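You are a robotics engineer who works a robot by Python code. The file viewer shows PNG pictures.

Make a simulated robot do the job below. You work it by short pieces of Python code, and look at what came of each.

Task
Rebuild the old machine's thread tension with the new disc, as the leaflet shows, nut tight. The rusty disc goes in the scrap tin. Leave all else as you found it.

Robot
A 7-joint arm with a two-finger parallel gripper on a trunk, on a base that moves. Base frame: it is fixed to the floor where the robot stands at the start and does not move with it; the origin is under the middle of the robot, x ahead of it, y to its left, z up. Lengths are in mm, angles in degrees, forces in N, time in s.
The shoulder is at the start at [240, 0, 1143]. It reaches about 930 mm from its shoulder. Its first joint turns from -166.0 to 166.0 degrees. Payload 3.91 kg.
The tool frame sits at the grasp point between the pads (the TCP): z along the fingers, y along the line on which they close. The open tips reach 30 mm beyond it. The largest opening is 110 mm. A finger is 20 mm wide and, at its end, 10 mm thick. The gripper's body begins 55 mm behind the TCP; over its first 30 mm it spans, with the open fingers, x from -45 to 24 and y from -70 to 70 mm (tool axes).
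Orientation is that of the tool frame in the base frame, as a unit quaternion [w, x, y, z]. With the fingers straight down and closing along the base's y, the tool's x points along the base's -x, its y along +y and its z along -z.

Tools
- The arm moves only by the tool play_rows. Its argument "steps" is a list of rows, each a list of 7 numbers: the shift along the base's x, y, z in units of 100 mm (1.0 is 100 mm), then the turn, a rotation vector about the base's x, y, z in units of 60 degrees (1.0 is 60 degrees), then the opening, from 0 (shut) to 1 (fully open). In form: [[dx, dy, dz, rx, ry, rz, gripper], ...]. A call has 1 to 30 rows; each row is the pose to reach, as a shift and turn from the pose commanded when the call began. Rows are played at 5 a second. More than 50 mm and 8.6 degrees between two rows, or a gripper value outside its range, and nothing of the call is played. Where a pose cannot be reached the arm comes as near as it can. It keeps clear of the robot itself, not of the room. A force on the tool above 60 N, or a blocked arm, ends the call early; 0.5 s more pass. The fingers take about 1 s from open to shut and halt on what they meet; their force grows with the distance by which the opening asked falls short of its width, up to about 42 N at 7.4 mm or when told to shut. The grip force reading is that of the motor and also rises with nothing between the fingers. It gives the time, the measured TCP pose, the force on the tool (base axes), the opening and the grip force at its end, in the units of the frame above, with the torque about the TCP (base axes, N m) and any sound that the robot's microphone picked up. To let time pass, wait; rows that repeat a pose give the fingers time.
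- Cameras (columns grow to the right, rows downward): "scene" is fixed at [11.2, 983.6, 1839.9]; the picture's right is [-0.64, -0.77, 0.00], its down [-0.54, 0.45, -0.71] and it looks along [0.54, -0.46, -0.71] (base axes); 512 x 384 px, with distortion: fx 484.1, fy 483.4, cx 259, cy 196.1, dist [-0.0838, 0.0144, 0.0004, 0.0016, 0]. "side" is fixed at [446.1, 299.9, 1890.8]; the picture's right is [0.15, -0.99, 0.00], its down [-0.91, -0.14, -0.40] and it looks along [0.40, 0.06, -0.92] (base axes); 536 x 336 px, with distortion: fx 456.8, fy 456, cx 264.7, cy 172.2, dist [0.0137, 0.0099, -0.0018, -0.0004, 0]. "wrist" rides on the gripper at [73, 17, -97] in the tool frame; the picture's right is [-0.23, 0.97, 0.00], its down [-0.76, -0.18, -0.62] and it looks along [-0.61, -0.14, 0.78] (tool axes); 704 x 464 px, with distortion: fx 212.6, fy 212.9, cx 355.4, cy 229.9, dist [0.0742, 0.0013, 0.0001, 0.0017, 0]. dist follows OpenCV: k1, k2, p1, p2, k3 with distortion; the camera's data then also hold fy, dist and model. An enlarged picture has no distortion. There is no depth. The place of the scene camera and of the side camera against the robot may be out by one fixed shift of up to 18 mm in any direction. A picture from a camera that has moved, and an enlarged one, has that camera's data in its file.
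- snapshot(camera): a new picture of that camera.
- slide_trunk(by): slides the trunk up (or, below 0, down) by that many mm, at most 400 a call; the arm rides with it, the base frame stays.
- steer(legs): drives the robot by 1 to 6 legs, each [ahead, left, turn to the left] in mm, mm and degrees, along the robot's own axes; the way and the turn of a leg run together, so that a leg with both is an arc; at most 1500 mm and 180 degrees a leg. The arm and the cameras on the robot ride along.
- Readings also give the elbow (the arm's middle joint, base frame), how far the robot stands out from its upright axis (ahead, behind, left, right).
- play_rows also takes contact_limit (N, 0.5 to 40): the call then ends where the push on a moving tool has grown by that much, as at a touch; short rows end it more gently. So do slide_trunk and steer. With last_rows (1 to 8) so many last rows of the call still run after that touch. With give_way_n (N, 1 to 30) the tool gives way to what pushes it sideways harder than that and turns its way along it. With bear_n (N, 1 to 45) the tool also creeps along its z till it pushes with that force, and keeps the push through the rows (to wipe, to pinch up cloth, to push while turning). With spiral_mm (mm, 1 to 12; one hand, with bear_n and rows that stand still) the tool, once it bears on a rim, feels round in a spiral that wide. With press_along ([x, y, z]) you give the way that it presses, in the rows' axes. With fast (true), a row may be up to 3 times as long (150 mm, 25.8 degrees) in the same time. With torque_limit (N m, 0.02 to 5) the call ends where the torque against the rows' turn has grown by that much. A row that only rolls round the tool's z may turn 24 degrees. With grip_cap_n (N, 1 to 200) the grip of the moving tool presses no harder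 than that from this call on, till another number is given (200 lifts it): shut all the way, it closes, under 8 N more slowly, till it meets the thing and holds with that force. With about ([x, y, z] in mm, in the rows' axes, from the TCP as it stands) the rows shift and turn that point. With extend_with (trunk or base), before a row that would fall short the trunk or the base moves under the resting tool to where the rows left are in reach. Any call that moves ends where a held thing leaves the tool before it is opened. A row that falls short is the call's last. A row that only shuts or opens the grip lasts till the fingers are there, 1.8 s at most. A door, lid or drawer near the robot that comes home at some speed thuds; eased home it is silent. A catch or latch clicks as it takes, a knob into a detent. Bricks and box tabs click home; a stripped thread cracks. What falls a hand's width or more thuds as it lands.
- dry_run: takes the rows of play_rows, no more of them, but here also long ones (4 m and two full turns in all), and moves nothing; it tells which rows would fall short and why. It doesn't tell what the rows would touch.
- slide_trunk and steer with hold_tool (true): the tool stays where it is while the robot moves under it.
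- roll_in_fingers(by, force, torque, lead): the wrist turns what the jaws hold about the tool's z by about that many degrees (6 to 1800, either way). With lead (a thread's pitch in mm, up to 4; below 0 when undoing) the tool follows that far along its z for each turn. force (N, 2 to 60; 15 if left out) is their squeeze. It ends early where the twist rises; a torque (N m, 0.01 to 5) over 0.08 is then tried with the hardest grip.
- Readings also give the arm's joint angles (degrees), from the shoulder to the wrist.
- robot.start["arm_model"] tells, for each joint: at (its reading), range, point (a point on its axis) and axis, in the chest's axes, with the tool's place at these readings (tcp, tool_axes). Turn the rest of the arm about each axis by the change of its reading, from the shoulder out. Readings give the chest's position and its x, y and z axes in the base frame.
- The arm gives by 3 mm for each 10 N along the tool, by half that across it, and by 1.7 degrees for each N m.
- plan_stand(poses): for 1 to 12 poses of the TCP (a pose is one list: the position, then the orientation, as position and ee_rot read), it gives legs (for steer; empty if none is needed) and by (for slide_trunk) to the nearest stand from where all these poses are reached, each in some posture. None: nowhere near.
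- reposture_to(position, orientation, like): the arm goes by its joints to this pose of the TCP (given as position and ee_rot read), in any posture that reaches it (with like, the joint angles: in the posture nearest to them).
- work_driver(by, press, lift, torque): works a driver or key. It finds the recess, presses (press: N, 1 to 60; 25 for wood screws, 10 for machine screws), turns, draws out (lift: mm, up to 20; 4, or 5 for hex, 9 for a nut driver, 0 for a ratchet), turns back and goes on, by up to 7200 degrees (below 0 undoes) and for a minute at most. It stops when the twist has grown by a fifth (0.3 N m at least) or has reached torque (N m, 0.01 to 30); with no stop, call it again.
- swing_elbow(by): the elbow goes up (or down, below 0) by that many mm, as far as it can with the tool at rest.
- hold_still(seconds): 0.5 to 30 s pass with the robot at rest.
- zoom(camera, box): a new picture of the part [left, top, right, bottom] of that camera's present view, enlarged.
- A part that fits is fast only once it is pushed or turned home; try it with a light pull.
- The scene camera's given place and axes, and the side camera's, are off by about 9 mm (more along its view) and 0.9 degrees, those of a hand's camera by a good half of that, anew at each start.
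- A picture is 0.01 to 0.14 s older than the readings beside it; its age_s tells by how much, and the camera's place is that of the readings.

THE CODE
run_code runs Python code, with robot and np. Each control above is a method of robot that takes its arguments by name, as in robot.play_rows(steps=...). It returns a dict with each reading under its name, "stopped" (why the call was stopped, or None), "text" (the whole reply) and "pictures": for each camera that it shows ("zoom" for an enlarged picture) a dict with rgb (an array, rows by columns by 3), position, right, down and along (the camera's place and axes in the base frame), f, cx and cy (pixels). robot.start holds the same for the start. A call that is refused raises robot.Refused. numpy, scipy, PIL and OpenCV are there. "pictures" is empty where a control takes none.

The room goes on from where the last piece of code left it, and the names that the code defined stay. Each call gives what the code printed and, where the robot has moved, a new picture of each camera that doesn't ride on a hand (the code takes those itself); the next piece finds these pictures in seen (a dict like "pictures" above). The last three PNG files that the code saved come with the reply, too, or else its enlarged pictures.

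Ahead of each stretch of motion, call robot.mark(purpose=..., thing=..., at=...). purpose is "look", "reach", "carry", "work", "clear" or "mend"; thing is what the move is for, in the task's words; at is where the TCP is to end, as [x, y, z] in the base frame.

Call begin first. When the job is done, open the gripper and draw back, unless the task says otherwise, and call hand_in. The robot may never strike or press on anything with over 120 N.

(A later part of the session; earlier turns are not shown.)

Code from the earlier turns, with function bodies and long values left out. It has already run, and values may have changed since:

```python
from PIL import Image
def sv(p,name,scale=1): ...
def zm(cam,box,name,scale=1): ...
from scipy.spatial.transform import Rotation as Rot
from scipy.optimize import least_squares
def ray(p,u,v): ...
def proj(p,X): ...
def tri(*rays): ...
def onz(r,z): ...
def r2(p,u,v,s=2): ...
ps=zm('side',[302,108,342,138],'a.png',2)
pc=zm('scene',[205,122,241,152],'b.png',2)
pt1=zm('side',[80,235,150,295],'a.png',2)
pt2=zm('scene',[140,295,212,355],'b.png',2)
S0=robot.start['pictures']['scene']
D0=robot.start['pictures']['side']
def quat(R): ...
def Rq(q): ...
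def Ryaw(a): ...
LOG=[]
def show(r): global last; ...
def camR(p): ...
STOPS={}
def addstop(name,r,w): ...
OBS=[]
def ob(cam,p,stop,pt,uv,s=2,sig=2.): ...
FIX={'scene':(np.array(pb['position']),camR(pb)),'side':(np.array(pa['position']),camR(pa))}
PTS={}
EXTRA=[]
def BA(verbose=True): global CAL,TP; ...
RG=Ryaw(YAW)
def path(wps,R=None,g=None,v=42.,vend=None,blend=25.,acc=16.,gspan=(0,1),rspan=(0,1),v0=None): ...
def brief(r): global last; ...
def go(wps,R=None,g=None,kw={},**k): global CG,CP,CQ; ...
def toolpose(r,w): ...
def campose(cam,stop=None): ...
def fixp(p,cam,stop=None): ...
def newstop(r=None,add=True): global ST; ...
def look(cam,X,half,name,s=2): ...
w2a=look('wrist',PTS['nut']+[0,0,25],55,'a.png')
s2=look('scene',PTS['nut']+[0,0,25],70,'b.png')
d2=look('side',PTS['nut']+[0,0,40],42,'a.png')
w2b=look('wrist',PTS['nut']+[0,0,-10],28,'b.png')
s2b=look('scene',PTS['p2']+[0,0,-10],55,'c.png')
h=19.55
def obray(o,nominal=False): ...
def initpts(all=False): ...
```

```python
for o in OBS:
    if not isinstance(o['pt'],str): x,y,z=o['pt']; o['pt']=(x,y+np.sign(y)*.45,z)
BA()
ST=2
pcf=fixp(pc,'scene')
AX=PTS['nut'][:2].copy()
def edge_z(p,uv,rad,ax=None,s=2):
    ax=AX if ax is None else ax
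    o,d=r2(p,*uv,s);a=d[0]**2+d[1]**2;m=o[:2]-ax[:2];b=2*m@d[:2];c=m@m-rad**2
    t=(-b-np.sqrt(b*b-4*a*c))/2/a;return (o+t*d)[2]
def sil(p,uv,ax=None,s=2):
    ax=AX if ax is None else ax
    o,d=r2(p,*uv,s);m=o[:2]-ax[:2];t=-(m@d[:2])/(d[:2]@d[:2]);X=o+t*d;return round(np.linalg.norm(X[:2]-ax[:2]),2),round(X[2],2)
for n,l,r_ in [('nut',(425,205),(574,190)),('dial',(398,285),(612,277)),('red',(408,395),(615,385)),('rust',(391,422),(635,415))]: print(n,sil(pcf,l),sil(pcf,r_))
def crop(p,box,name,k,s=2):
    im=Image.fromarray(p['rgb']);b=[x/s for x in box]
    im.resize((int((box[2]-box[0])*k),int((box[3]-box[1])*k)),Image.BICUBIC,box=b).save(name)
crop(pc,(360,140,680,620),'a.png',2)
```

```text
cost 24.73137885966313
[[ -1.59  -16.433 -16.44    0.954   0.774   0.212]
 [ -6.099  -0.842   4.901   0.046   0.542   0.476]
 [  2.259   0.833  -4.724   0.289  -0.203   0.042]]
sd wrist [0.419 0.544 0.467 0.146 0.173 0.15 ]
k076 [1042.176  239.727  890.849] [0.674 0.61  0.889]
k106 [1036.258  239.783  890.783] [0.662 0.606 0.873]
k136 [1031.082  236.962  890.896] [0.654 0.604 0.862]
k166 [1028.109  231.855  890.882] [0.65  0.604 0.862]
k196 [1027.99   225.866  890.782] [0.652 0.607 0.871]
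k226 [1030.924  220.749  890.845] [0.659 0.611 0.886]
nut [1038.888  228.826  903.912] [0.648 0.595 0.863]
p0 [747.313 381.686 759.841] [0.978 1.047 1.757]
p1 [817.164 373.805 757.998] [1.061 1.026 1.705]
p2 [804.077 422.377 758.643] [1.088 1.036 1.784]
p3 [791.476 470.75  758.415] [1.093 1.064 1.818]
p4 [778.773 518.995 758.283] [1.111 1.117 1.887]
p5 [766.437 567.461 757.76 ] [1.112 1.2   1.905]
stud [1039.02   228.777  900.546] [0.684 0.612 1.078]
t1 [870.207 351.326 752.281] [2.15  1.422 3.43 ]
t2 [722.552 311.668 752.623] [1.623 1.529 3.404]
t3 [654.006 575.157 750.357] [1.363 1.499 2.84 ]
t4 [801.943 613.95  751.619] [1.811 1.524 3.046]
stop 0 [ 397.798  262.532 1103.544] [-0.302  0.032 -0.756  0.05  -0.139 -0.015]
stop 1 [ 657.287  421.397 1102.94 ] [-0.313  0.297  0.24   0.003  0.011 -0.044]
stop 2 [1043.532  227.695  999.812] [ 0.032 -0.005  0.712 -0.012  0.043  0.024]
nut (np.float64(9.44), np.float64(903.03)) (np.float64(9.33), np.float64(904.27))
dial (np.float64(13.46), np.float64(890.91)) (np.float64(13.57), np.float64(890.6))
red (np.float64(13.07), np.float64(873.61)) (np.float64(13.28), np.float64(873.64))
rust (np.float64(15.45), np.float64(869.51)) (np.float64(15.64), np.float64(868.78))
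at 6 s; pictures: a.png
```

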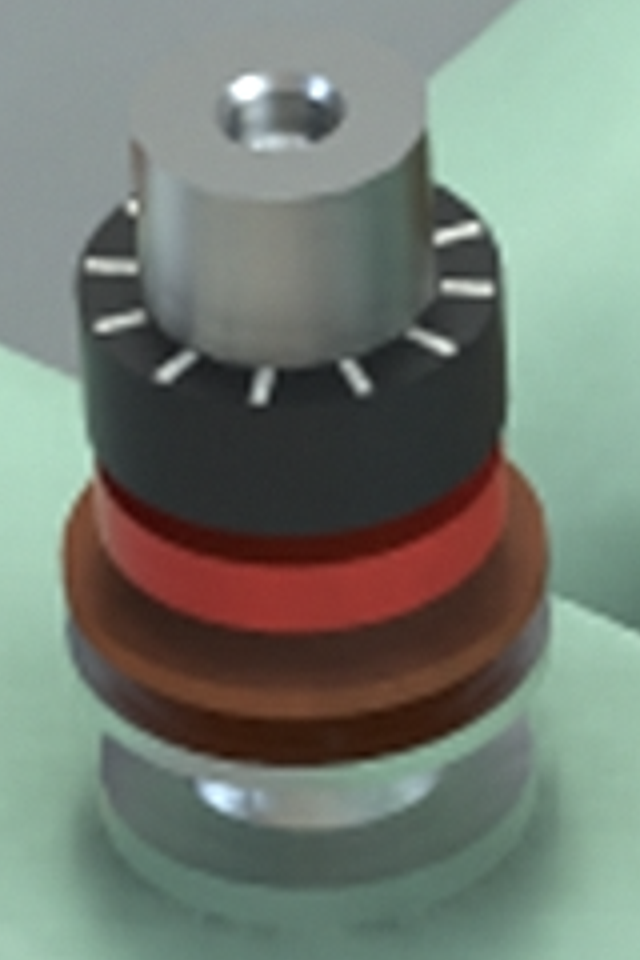

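```python
for n,x,y,rad in [('nut top',282,200,9.3),('nut bot',290,368,9.3),('dial top',292,410,13.5),('dial bot',298,536,13.5),('red top',300,564,13.2),('red bot',303,632,13.2),('rust top',306,692,15.5),('rust bot',307,716,15.5),('low top',309,766,15.5),('low bot',310,789,15.5),('flange',316,888,14),('face',318,925,14)]:
    print(n,round(edge_z(pcf,(360+x/2,140+y/2),rad),2))
q=fixp(s2b,'scene');ax=onz(r2(q,517,335),758.5);print(ax,sil(q,(478,365),ax),sil(q,(561,360),ax),sil(q,(501,355),ax),sil(q,(535,355),ax))
print(edge_z(q,(520,390),6,ax),edge_z(q,(522,431),6,ax))
ax=onz(r2(q,977,419),758.5);print(ax,sil(q,(868,425),ax),edge_z(q,(977,506),15.5,ax),edge_z(q,(977,515),15.5,ax))
print(tri(r2(fixp(pt1,'side'),322,235),r2(fixp(pt2,'scene'),263,440)))
TIN=np.array([tri(r2(fixp(pt1,'side'),*a),r2(fixp(pt2,'scene'),*b))[0] for a,b in [((322,235),(263,440)),((685,155),(505,130)),((718,425),(755,243)),((345,508),(515,578))]]);print(TIN,TIN.mean(0))
print('bed',tri(r2(fixp(D0,'side'),630,325),r2(fixp(S0,'scene'),488,306)))
Df,Sf=fixp(D0,'side'),fixp(S0,'scene')
print('leaflet',tri(ray(Df,253,82),ray(Sf,170,123)),tri(ray(Df,256,183),ray(Sf,213,209)),tri(ray(Df,101,186),ray(Sf,104,294)))
```

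```text
nut top 903.84
nut bot 890.84
dial top 890.69
dial bot 880.84
red top 878.42
red bot 873.05
rust top 870.05
rust bot 868.15
low top 864.18
low bot 862.34
flange 853.25
face 850.27
[804.47 422.04 758.5 ] (np.float64(6.02), np.float64(752.64)) (np.float64(6.19), np.float64(752.35)) (np.float64(2.55), np.float64(754.41)) (np.float64(2.43), np.float64(753.84))
753.1068264608227 744.0525569392012
[748.078 380.972 758.5  ] (np.float64(15.89), np.float64(758.08)) 757.0850348119527 755.1068625208222
(array([646.616, 748.142, 759.885]), [0.5826826412759818, 0.5826826412759831])
[[646.616 748.142 759.885]
 [676.062 671.689 759.3  ]
 [617.639 648.427 762.609]
 [588.621 726.464 759.421]] [632.235 698.681 760.304]
bed (array([922.969, 236.512, 883.982]), [0.26765490847672496, 0.2676549084765145])
leaflet (array([1051.637,  405.895, 1004.087]), [0.06790226256574171, 0.0679022625659845]) (array([903.981, 380.074, 745.639]), [1.1341816171477077, 1.134181617147484]) (array([838.55 , 794.705, 742.651]), [0.7350123283306816, 0.7350123283304549])
at 6 s; pictures: none, as the robot has not moved
```

```python
CP,CQ=TP[2][0].copy(),TP[2][1]
robot.mark(purpose='reach',thing='tension nut',at=[1038.9,228.8,923.5])
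r=go([[1038.9,228.8,960],[1038.9,228.8,923.5]],RG,31,v=25,acc=8)
w=newstop()
w3=look('wrist',PTS['nut']+[0,0,-14],30,'a.png')
s3=look('scene',PTS['nut']+[0,0,-15],40,'b.png')
d3=look('side',PTS['nut']+[0,0,-15],30,'c.png')
```

```text
clock: 7.3 | position: [1040.2, 230.6, 923.1] | ee_rot: [0.001, 0.303, 0.953, 0.004] | contact_force: [-0.8, -0.1, 0.8] | wrist_torque: [0.0, 0.01, -0.02] | grip_width: 32.2 | grip_force: 0.0 | joint angles: [39.4, 87.0, -90.0, 93.5, 87.0, -89.9, 89.3] | joints allow a turn about the tool's z of: [80.0, -260.0] | chest position: [398.8, 159.8, 1147.9]
cmd [1038.9  228.8  923.5] rows 6
stop 3 read [1040.2, 230.6, 923.1] cam-derived [1039.788  230.556  922.619] rot err [ 0.373 -0.207 -0.319]
at 7 s; pictures: scene, side, a.png, b.png, c.png
```

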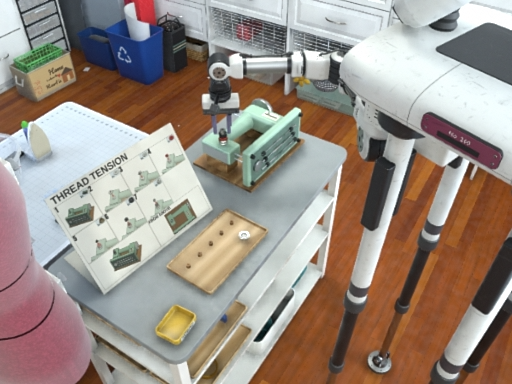

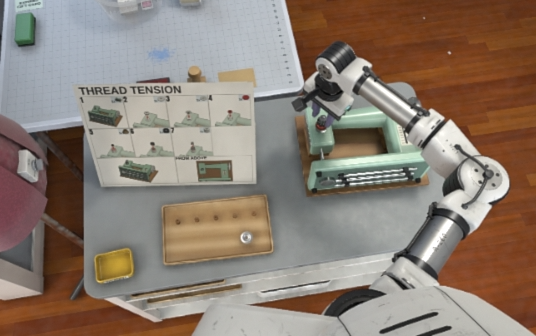

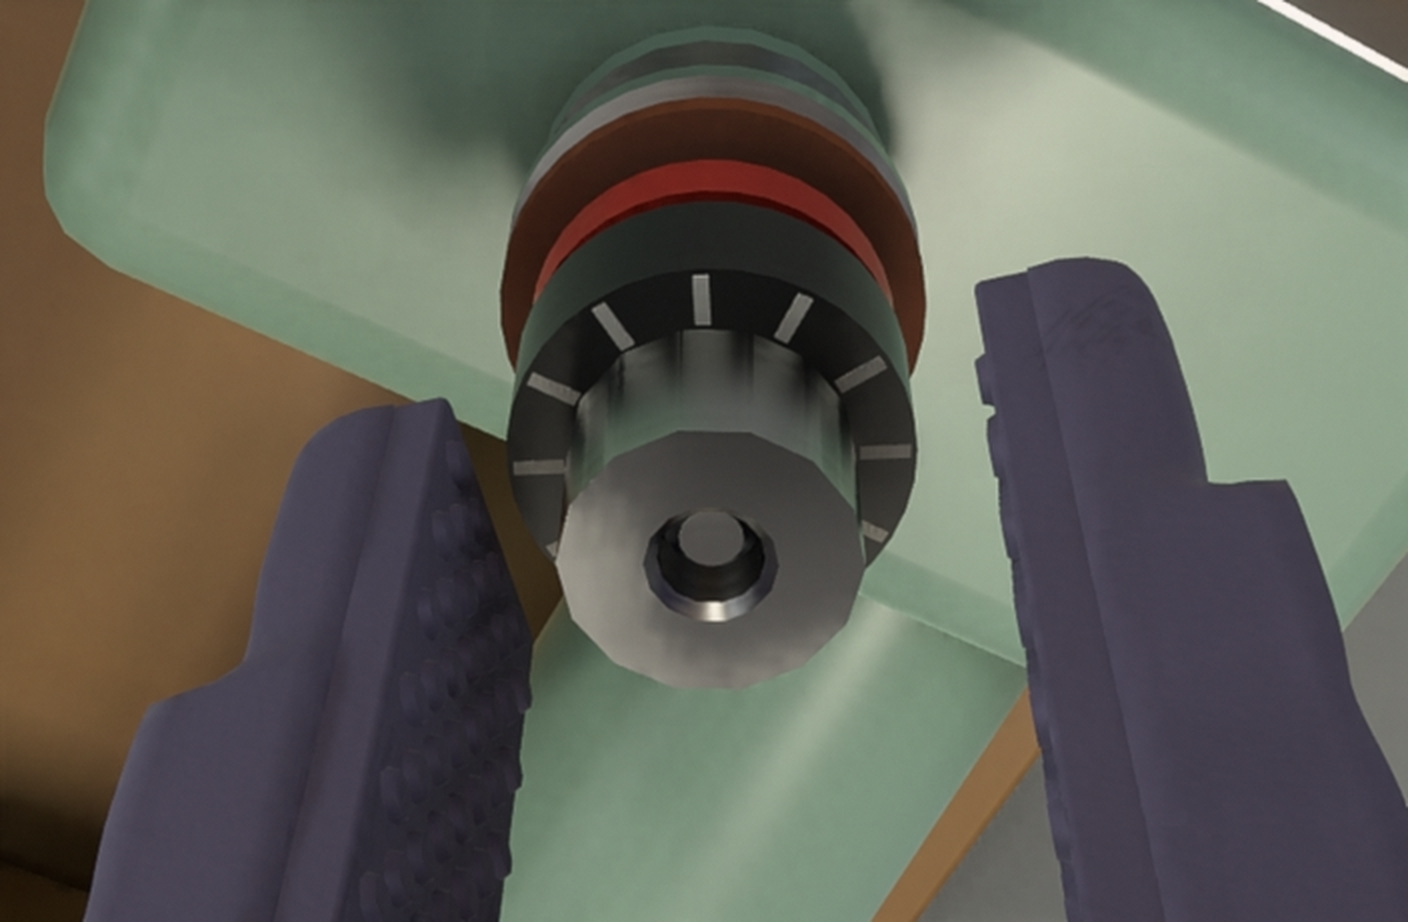

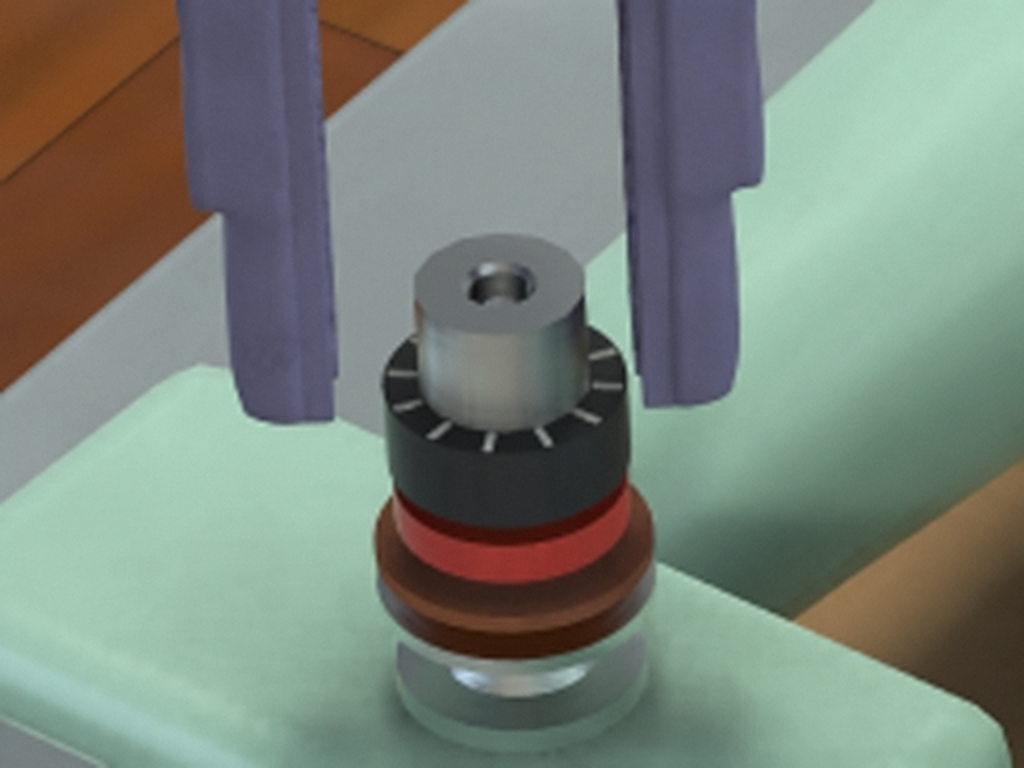

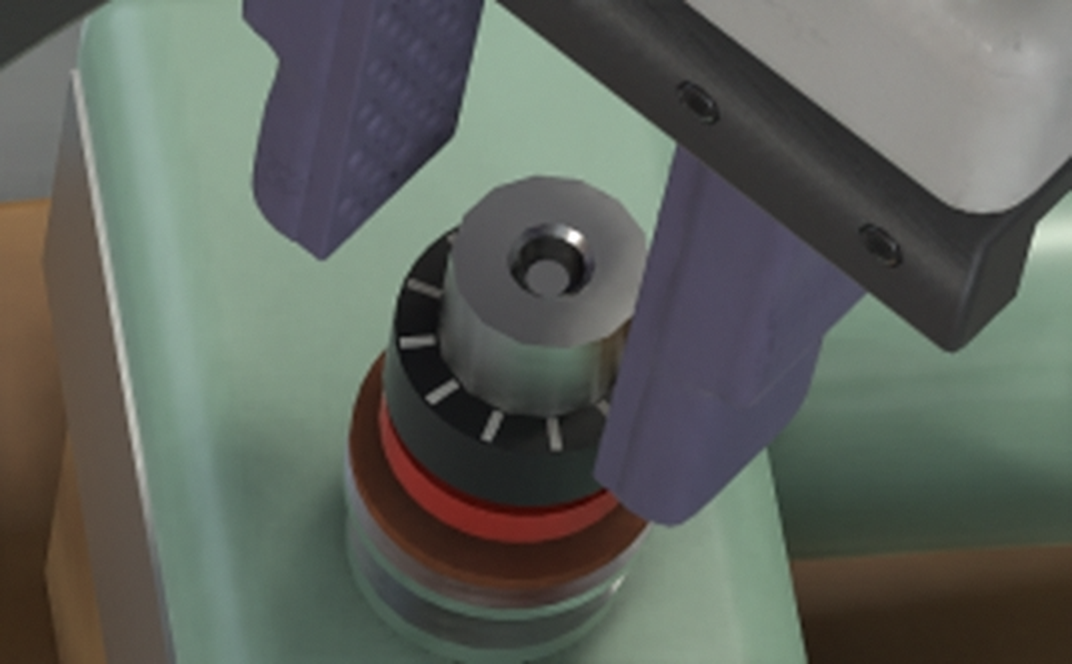

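```python
h=32.2/2+.45
ob('wrist',w3,3,'nut',(711,563),sig=3);ob('wrist',w3,3,'stud',(711,535),sig=4)
for n,a in [('k136',(701,299)),('k106',(793,318)),('k076',(860,375)),('k166',(613,326)),('k196',(553,388)),('k226',(538,467))]: ob('wrist',w3,3,n,a,sig=3)
ob('wrist',w3,3,(10,-h,30),(446,397),sig=3);ob('wrist',w3,3,(-10,-h,30),(532,635),sig=5);ob('wrist',w3,3,(10,h,30),(974,285),sig=3)
ob('scene',s3,3,(10,h,30),(334,422));ob('scene',s3,3,(10,-h,30),(644,409))
ob('side',d3,3,(10,h,30),(323,261));ob('side',d3,3,(-10,h,30),(456,132));ob('side',d3,3,(10,-h,30),(593,477))
BA()
p,R=TP[3];print('nut in tool',R.inv().apply(PTS['nut']-p))
```

```text
cost 40.31850346800146
[[ -0.459 -18.894 -17.311   0.909   0.72    0.215]
 [ -4.039  -0.204   3.976  -0.034   0.553   0.488]
 [  2.325   0.834  -4.553   0.26   -0.191   0.016]]
sd wrist [0.361 0.424 0.413 0.128 0.144 0.135]
k076 [1041.993  239.968  890.53 ] [0.459 0.427 0.615]
k106 [1036.107  240.033  890.448] [0.448 0.424 0.601]
k136 [1030.924  237.225  890.559] [0.441 0.423 0.591]
k166 [1027.978  232.131  890.514] [0.437 0.424 0.586]
k196 [1027.886  226.151  890.375] [0.439 0.428 0.59 ]
k226 [1030.788  221.038  890.455] [0.444 0.433 0.598]
nut [1038.769  229.118  903.457] [0.443 0.423 0.596]
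p0 [747.395 381.748 760.059] [0.89  0.873 1.671]
p1 [817.184 373.885 758.166] [0.963 0.846 1.6  ]
p2 [804.09  422.398 758.841] [0.992 0.849 1.687]
p3 [791.476 470.709 758.662] [0.994 0.87  1.72 ]
p4 [778.749 518.885 758.599] [1.009 0.919 1.79 ]
p5 [766.387 567.271 758.153] [1.01  0.999 1.809]
stud [1038.903  229.039  900.028] [0.479 0.443 0.786]
t1 [870.174 351.444 752.352] [2.081 1.297 3.362]
t2 [722.671 311.849 752.833] [1.565 1.413 3.348]
t3 [654.112 574.919 750.871] [1.292 1.331 2.785]
t4 [801.864 613.676 751.992] [1.731 1.349 2.973]
stop 0 [ 398.416  262.717 1103.422] [ 0.316  0.217 -0.878  0.033 -0.123 -0.012]
stop 1 [ 657.318  421.386 1102.907] [-0.282  0.286  0.207  0.006  0.011 -0.05 ]
stop 2 [1043.399  227.956  999.444] [-0.101  0.256  0.344 -0.003  0.048  0.025]
stop 3 [1040.034  230.326  923.201] [-0.166 -0.274  0.101 -0.033  0.03  -0.03 ]
out wrist 3 (-10, -16.55, 30) [1.148 2.905]
nut in tool [ 0.322 -1.864 19.731]
at 7 s; pictures: none, as the robot has not moved
```

```python
AX=np.array([1038.8,229.1])
def nudge(target,R=RG,g=None,gain=1.,rg=.7,**k):
    p,Rm=TP[ST]
    dR=Rot.from_rotvec((R*Rm.inv()).as_rotvec()*rg)
    return go([CP+(np.array(target)-p)*gain],dR*CQ,g,**k)
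r=nudge([*AX,923.0],g=25)
w=newstop(add=False)
w4=look('wrist',PTS['nut']+[0,0,-14],30,'a.png')
q=fixp(w4,'wrist',ST);print(proj(q,PTS['nut'])*2+.5, 'axis at nut top',proj(q,TP[ST][0]+TP[ST][1].apply([0,0,TP[ST][0][2]-903.5]))*2+.5)
```

```text
clock: 8.1 | position: [1038.9, 228.0, 923.5] | ee_rot: [-0.001, 0.298, 0.954, 0.0] | contact_force: [0.5, -0.3, -0.1] | wrist_torque: [0.05, 0.0, 0.01] | grip_width: 25.2 | grip_force: 0.1 | joint angles: [39.3, 87.1, -90.1, 93.3, 87.1, -90.3, 88.7] | joints allow a turn about the tool's z of: [80.0, -260.0] | chest position: [398.7, 159.8, 1147.9]
cmd [1037.666  227.574  923.299] rows 1
stop 4 read [1038.9, 228.0, 923.5] cam-derived [1038.097  227.736  921.798] rot err [-0.036  0.157  0.222]
[[705.342 572.112]] axis at nut top [[687.614 582.454]]
at 8 s; pictures: scene, side, a.png
```

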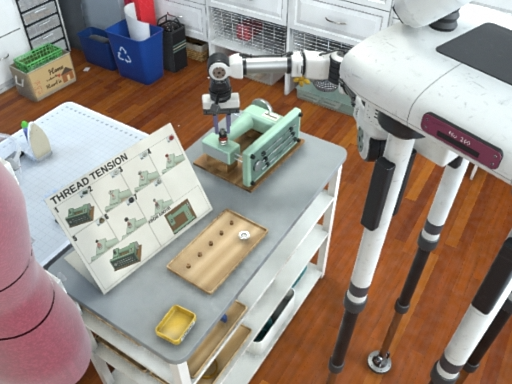

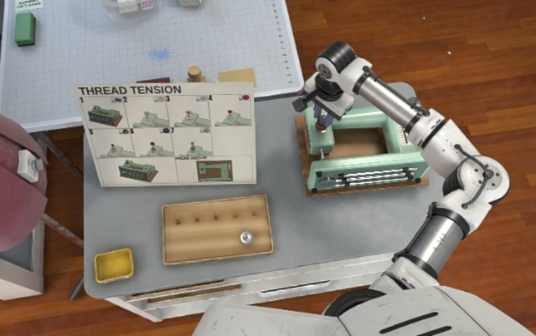

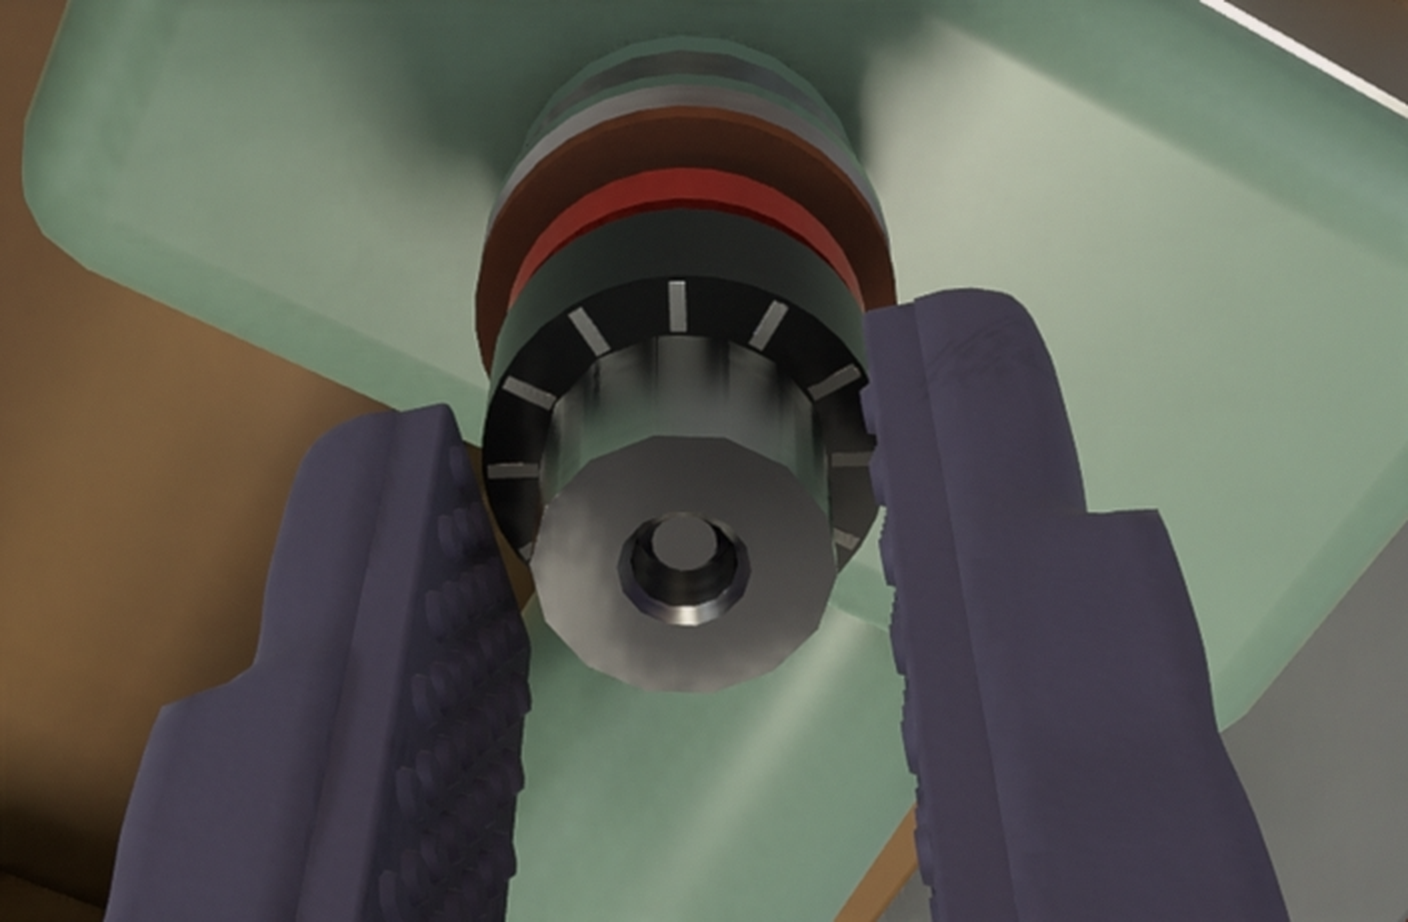

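```python
s4=look('scene',PTS['nut']+[0,0,-15],40,'b.png')
d4=look('side',PTS['nut']+[0,0,-15],30,'c.png')
addstop(4,last,w)
h=25.2/2+.45
ob('wrist',w4,4,'nut',(685,567.5),sig=3)
for n,a in [('k136',(677.5,306)),('k106',(769,325)),('k076',(834,382)),('k166',(590,331)),('k196',(530,393)),('k226',(513,471))]: ob('wrist',w4,4,n,a,sig=3)
ob('wrist',w4,4,(10,-h,30),(449,402),sig=3);ob('wrist',w4,4,(10,h,30),(863,313),sig=3)
def solve_tool(stop,R):
    os_=[o for o in OBS if o['stop']==stop and o['cam']=='wrist' and isinstance(o['pt'],str)]
    def f(p): 
        out=[]
        for o in os_:
            c=CAL['wrist'][1].inv().apply(R.inv().apply(PTS[o['pt']]-p)-CAL['wrist'][0]);out.append((c[:2]/c[2]-o['xy'])/o['sig'])
        return np.r_[np.concatenate(out),(p[2]-923.1)/.3]
    return least_squares(f,TP[stop][0]).x
print(solve_tool(3,TP[3][1]))
dR=Rot.from_rotvec((RG*TP[3][1].inv()).as_rotvec()*.7)
print('if as commanded',solve_tool(4,dR*TP[3][1]),'expected',AX)
print('if as read',solve_tool(4,TP[4][1]),'expected',TP[4][0])
print([(s['cx'],s['cy'],s['f']) for s in (s3,s4,d3,d4)])
```

```text
[1040.054  230.306  923.164]
if as commanded [1039.297  228.668  923.151] expected [1038.8  229.1]
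if as read [1039.432  228.782  923.148] expected [1038.499  227.868  922.649]
[(784.2, 1118.0, 7072.5), (784.2, 1118.0, 7072.5), (-497.7, 852.0, 6057.4), (-497.7, 852.0, 6057.4)]
at 8 s; pictures: b.png, c.png
```

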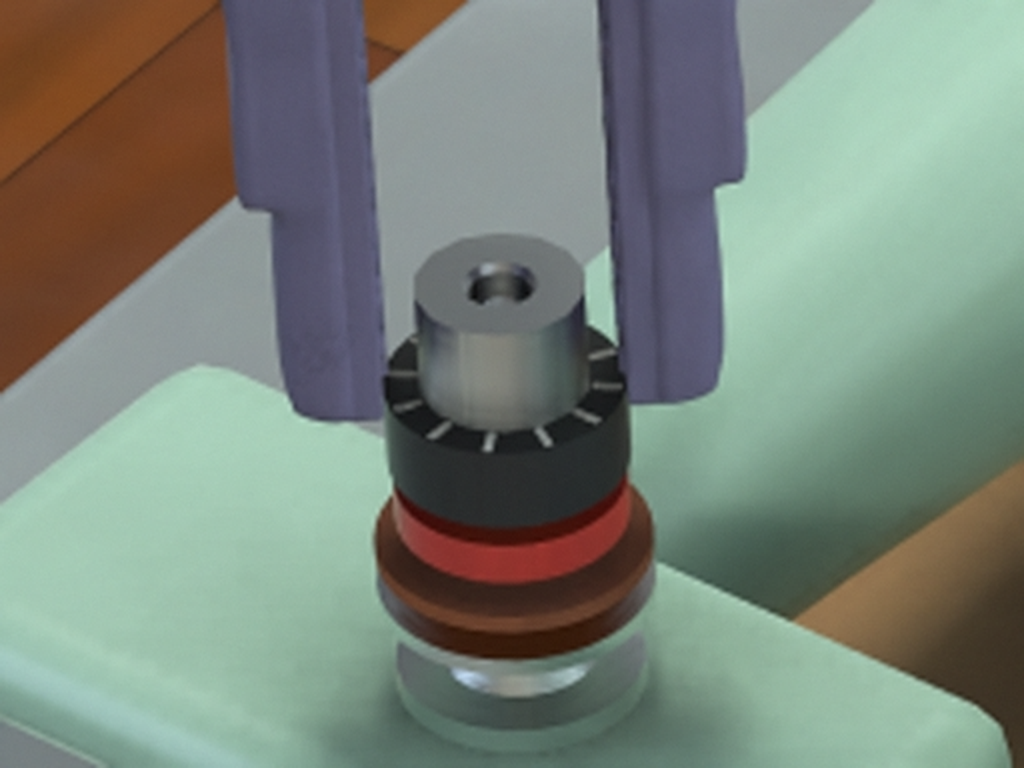

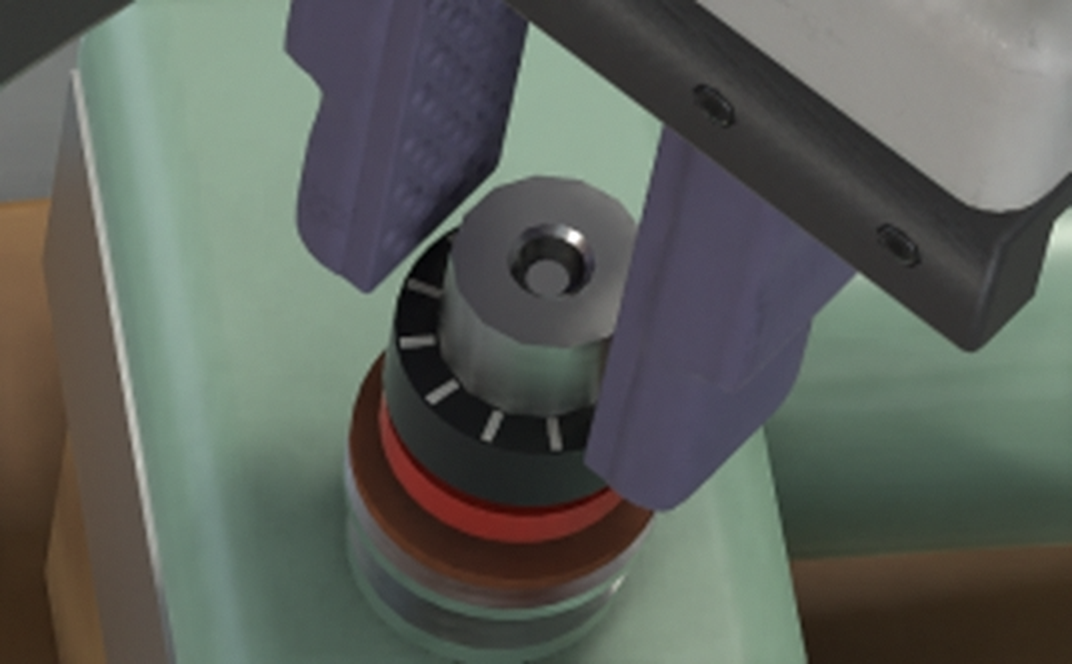

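```python
ob('scene',s4,4,(10,h,30),(382,420));ob('scene',s4,4,(10,-h,30),(627,404))
ob('side',d4,4,(10,h,30),(367,295));ob('side',d4,4,(-10,h,30),(499,165));ob('side',d4,4,(10,-h,30),(584,463))
robot.mark(purpose='work',thing='tension nut',at=[*AX,924])
r=brief(robot.roll_in_fingers(by=-360,force=15,torque=0.5,lead=-1))
w=newstop(add=False)
w5=look('wrist',PTS['nut']+[0,0,-14],30,'a.png')
s5=look('scene',PTS['nut']+[0,0,-15],40,'b.png')
d5=look('side',PTS['nut']+[0,0,-15],30,'c.png')
```

```text
clock: 21.2 | position: [1038.1, 228.9, 925.1] | ee_rot: [-0.002, 0.954, -0.3, 0.0] | contact_force: [0.3, -0.2, -0.2] | mean force: [-0.49, -0.1, -1.55] | wrist_torque: [-0.02, -0.01, 0.03] | grip_width: 28.9 | grip_force: 0.0 | joint angles: [38.4, 76.2, -79.2, 93.6, 76.6, -101.3, -92.7] | chest position: [398.8, 159.8, 1147.9] | fingers rolled: -360.0 | strokes: 3
stop 5 read [1038.1, 228.9, 925.1] cam-derived [1039.596  228.93   924.848] rot err [   0.074    0.144 -179.86 ]
at 21 s; pictures: scene, side, a.png, b.png, c.png
```

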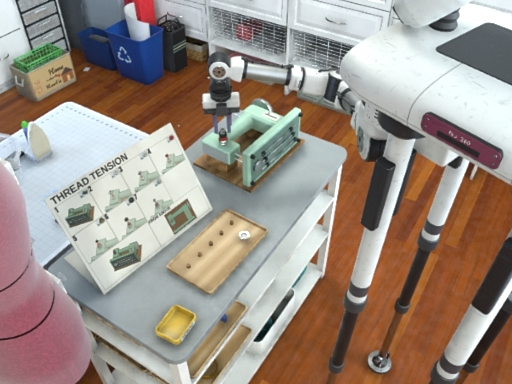

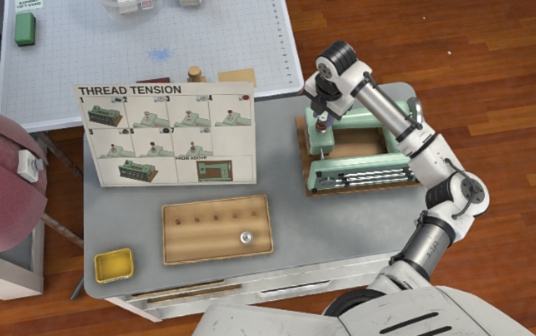

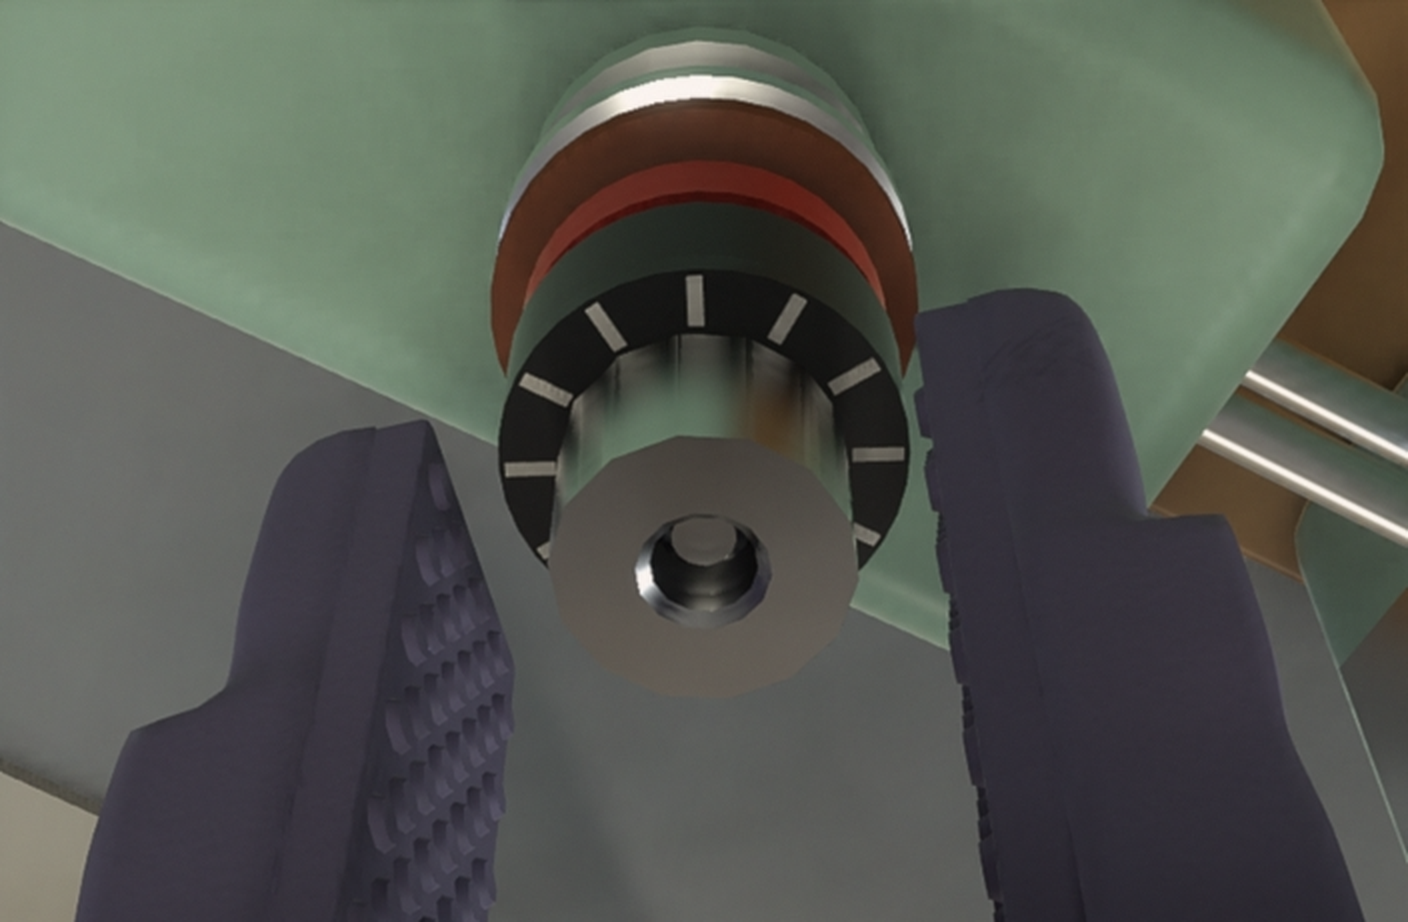

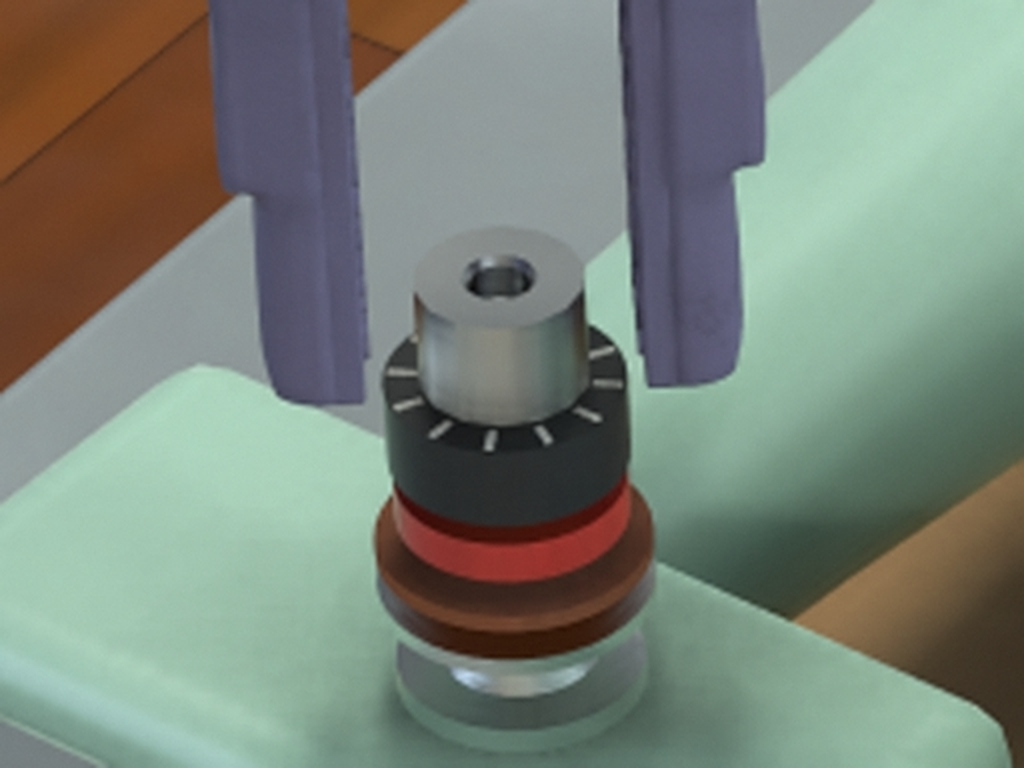

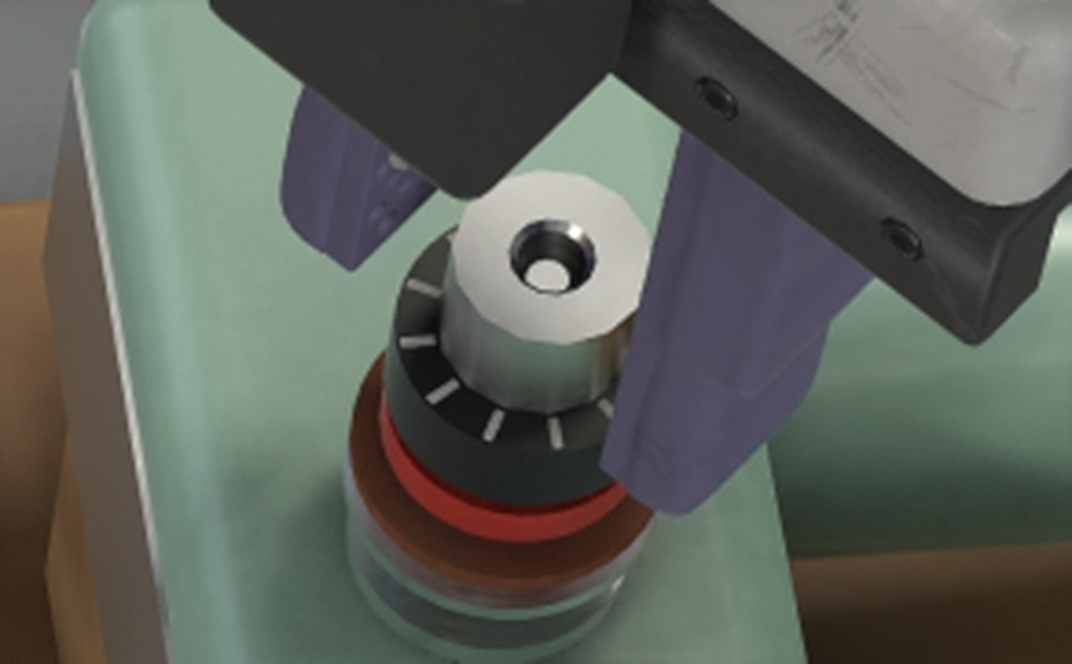

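```python
addstop(5,last,w);h=28.9/2+.45
ob('wrist',w5,5,'nut2',(704,571),sig=3);ob('scene',s5,None,'nut2',(500,276));ob('side',d5,None,'nut2',(552,256));ob('wrist',w5,5,'stud',(704,537),sig=5)
EXTRA.append(lambda pts,tp:(pts['nut2']-pts['nut']-[0,0,1])/.1)
ob('wrist',w5,5,(10,-h,30),(428,419),sig=3);ob('wrist',w5,5,(10,h,30),(914,315),sig=3)
ob('scene',s5,5,(-10,-h,30),(364,404));ob('scene',s5,5,(-10,h,30),(645,388))
ob('side',d5,5,(-10,-h,30),(352,272));ob('side',d5,5,(-10,h,30),(599,466))
robot.mark(purpose='work',thing='tension nut',at=[*AX,930])
r=brief(robot.roll_in_fingers(by=-1800,force=15,lead=-1))
w=newstop(add=False)
w6=look('wrist',PTS['nut']+[0,0,-8],30,'a.png')
s6=look('scene',PTS['nut']+[0,0,-15],40,'b.png')
```

```text
clock: 68.6 | position: [1038.4, 229.0, 932.7] | ee_rot: [0.002, 0.973, 0.229, -0.007] | contact_force: [-0.4, -0.2, -0.3] | wrist_torque: [-0.02, 0.03, -0.01] | grip_width: 17.0 | grip_force: 12.6 | joint angles: [38.1, 79.6, -81.0, 92.9, 80.4, -100.2, -153.4] | chest position: [399.4, 160.7, 1145.0] | fingers rolled: -1140.0 | strokes: 7 | stopped: it has come off its thread and is still held
stop 6 read [1038.4, 229.0, 932.7] cam-derived [1037.975  228.771  933.903] rot err [  -1.032    0.068 -118.564]
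at 69 s; pictures: scene, side, a.png, b.png
```

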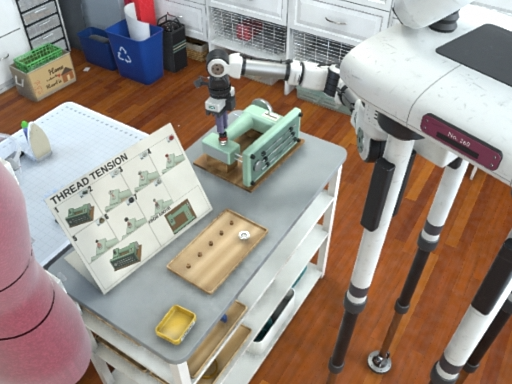

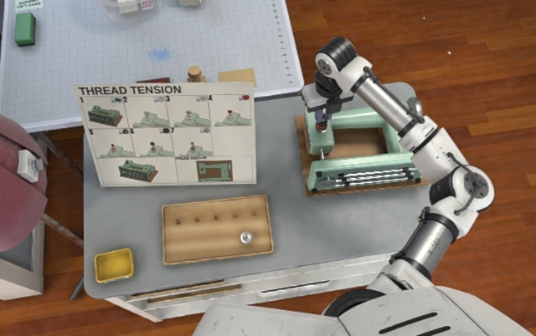

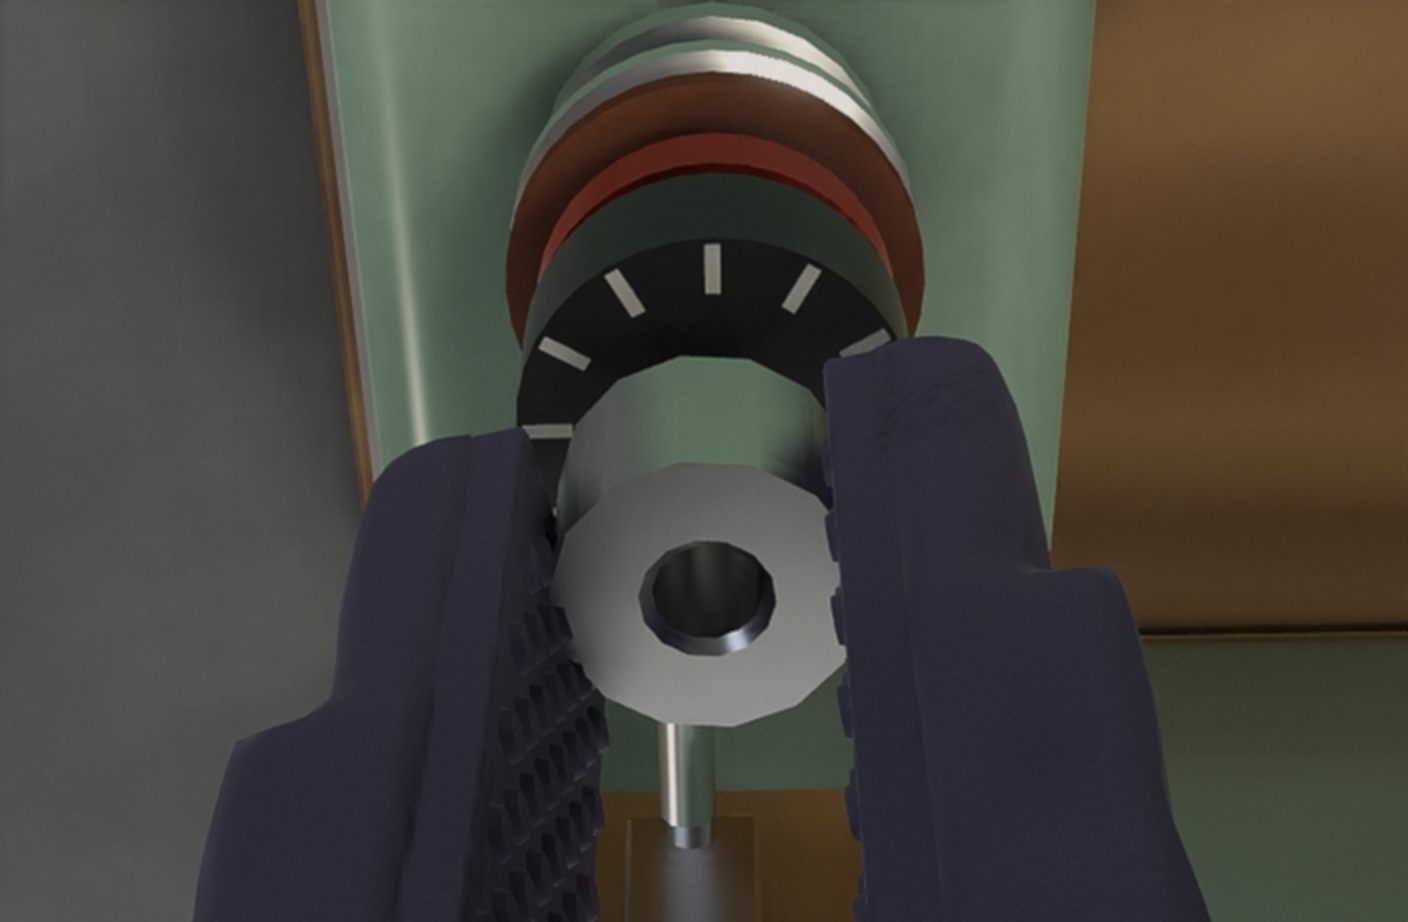

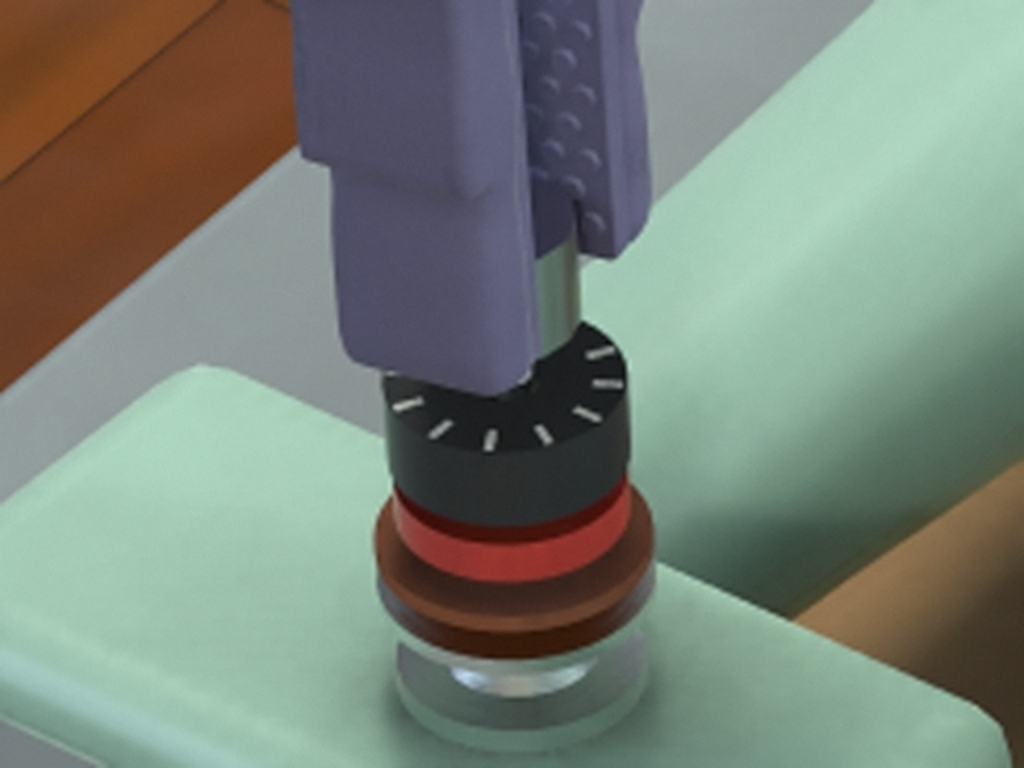

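```python
import inspect
AM=robot.start['arm_model']
def fk(r):
    q=np.array(r['joint angles']);R=Rot.identity();t=np.zeros(3)
    for a0,a,pt,ax in zip(AM['at'],q,AM['point'],AM['axis']):
        ax=np.array(ax)/np.linalg.norm(ax);Ri=Rot.from_rotvec(ax*(a-a0),degrees=True);ti=np.array(pt)-Ri.apply(pt)
        t=t+R.apply(ti);R=R*Ri
    C=Rot.from_matrix(np.array(r['chest axes']).T)
    return np.array(r['chest position'])+C.apply(R.apply(AM['tcp'])+t),C*R*Rot.from_matrix(np.array(AM['tool_axes']).T)
for r in LOG:
    p,R=fk(r);print(p,r['position'],np.degrees(R.apply([0,0,1])[:2]),np.degrees(Rq(r['ee_rot']).apply([0,0,1])[:2]),r['chest axes'][0],r['chest axes'][2])
tp6=TP[6]
initpts();BA();TP[6]=tp6
def toolp(p):
    o,R=CAL['wrist'];M=R.as_matrix();q=dict(p);q.update(position=o,right=M[:,0],down=M[:,1],along=M[:,2]);return q
def circfit(q,uvs,rad,x0,s=2):
    rs=[r2(q,*uv,s) for uv in uvs]
    f=lambda c:[np.linalg.norm(onz(r,c[2])[:2]-c[:2])-rad for r in rs]
    so=least_squares(f,x0);return so.x,np.std(so.fun)
def circz(q,uvs,z,s=2):
    P=np.array([onz(r2(q,*uv,s),z)[:2] for uv in uvs])
    so=least_squares(lambda c:np.linalg.norm(P-c[:2],axis=1)-c[2],[*P.mean(0),10]);return so.x,np.std(so.fun)
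z4=TP[4][1].inv().apply(PTS['nut']-TP[4][0]);print(z4)
c,_=circz(toolp(w4),[(655,436),(734,438),(801,474),(837,567),(818,629),(765,677),(686,692),(608,679),(551,634),(531,563),(585,466)],z4[2]);print(c,_)
print(circfit(toolp(w6),[(683,463),(760,470),(821,506),(803,699),(732,727),(652,719),(585,680),(553,612),(565,545),(612,488)],c[2],[0,0,20]))
for z in (20,21,22,23): print(onz(r2(toolp(w6),708,597),z))
```

```text
[ 656.247  421.404 1104.072] [657.6, 421.1, 1102.7] [ 0.035 -0.006] [0. 0.] [1.0, -0.0023, -0.0004] [0.0004, 0.0002, 1.0]
[1042.688  227.34   999.623] [1043.5, 227.7, 999.1] [-0.13  -0.013] [-0.144 -0.075] [1.0, -0.0023, 0.0001] [-0.0001, 0.0, 1.0]
[1039.398  229.209  923.404] [1040.2, 230.6, 923.1] [0.176 0.221] [0.248 0.402] [1.0, -0.0023, 0.0] [0.0, 0.0, 1.0]
[1039.013  227.836  923.299] [1038.9, 228.0, 923.5] [-0.133 -0.192] [-0.109  0.034] [1.0, -0.0023, 0.0] [0.0, 0.0, 1.0]
[1038.698  228.16   926.273] [1038.1, 228.9, 925.1] [0.057 0.004] [0.069 0.219] [1.0, -0.0023, 0.0] [0.0, 0.0, 1.0]
[1038.748  230.491  933.035] [1038.4, 229.0, 932.7] [-0.863 -0.391] [-0.729 -0.407] [1.0, -0.0023, 0.0] [0.0, 0.0, 1.0]
cost 71.66797489768415
[[  1.881 -21.052 -19.03    0.876   0.72    0.233]
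 [ -2.471   1.956   2.713  -0.101   0.666   0.531]
 [  2.226   0.88   -4.17    0.229  -0.235   0.03 ]]
sd wrist [0.335 0.373 0.396 0.12  0.133 0.123]
k076 [1041.696  239.644  890.13 ] [0.358 0.323 0.505]
k106 [1035.841  239.718  890.045] [0.346 0.32  0.492]
k136 [1030.657  236.913  890.176] [0.339 0.32  0.482]
k166 [1027.722  231.842  890.107] [0.335 0.321 0.474]
k196 [1027.66   225.865  889.946] [0.336 0.326 0.476]
k226 [1030.526  220.757  890.043] [0.341 0.331 0.48 ]
nut [1038.605  228.743  902.832] [0.31  0.296 0.373]
nut2 [1038.629  228.704  903.843] [0.314 0.297 0.37 ]
p0 [747.476 381.411 760.427] [0.844 0.786 1.642]
p1 [817.19  373.483 758.425] [0.917 0.758 1.568]
p2 [804.129 421.927 759.137] [0.945 0.761 1.654]
p3 [791.546 470.158 759.005] [0.943 0.782 1.681]
p4 [778.844 518.245 759.007] [0.955 0.834 1.75 ]
p5 [766.509 566.527 758.624] [0.955 0.917 1.766]
stud [1038.634  228.751  899.623] [0.327 0.31  0.47 ]
t1 [870.127 351.012 752.463] [2.05  1.244 3.345]
t2 [722.743 311.684 753.222] [1.538 1.356 3.334]
t3 [654.46  574.226 751.5  ] [1.25  1.261 2.762]
t4 [801.989 612.772 752.391] [1.691 1.283 2.943]
stop 0 [ 399.207  263.033 1103.308] [ 1.107  0.533 -0.992  0.023 -0.105  0.003]
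stop 1 [ 657.372  421.299 1102.894] [-0.228  0.199  0.194 -0.001  0.008 -0.057]
stop 2 [1043.138  227.775  999.066] [-0.362  0.075 -0.034 -0.007  0.054  0.023]
stop 3 [1039.805  230.038  922.817] [-0.395 -0.562 -0.283 -0.038  0.04  -0.034]
stop 4 [1039.137  228.553  922.885] [ 0.237  0.553 -0.615 -0.056  0.023 -0.054]
stop 5 [1038.545  228.77   925.541] [ 0.445 -0.13   0.441 -0.12   0.039  0.062]
out wrist 2 (-10, np.float64(-20.0), 30) [1.47  2.598]
out wrist 3 (-10, -16.55, 30) [1.212 3.096]
[ 0.512 -0.114 20.054]
[ 0.5   -0.118  9.47 ] 0.1274095855654422
(array([-0.952, -0.398, 23.803]), np.float64(0.07060386469460546))
[ 1.583  0.286 20.   ]
[ 0.975  0.141 21.   ]
[ 0.367 -0.005 22.   ]
[-0.241 -0.15  23.   ]
at 69 s; pictures: none, as the robot has not moved
```

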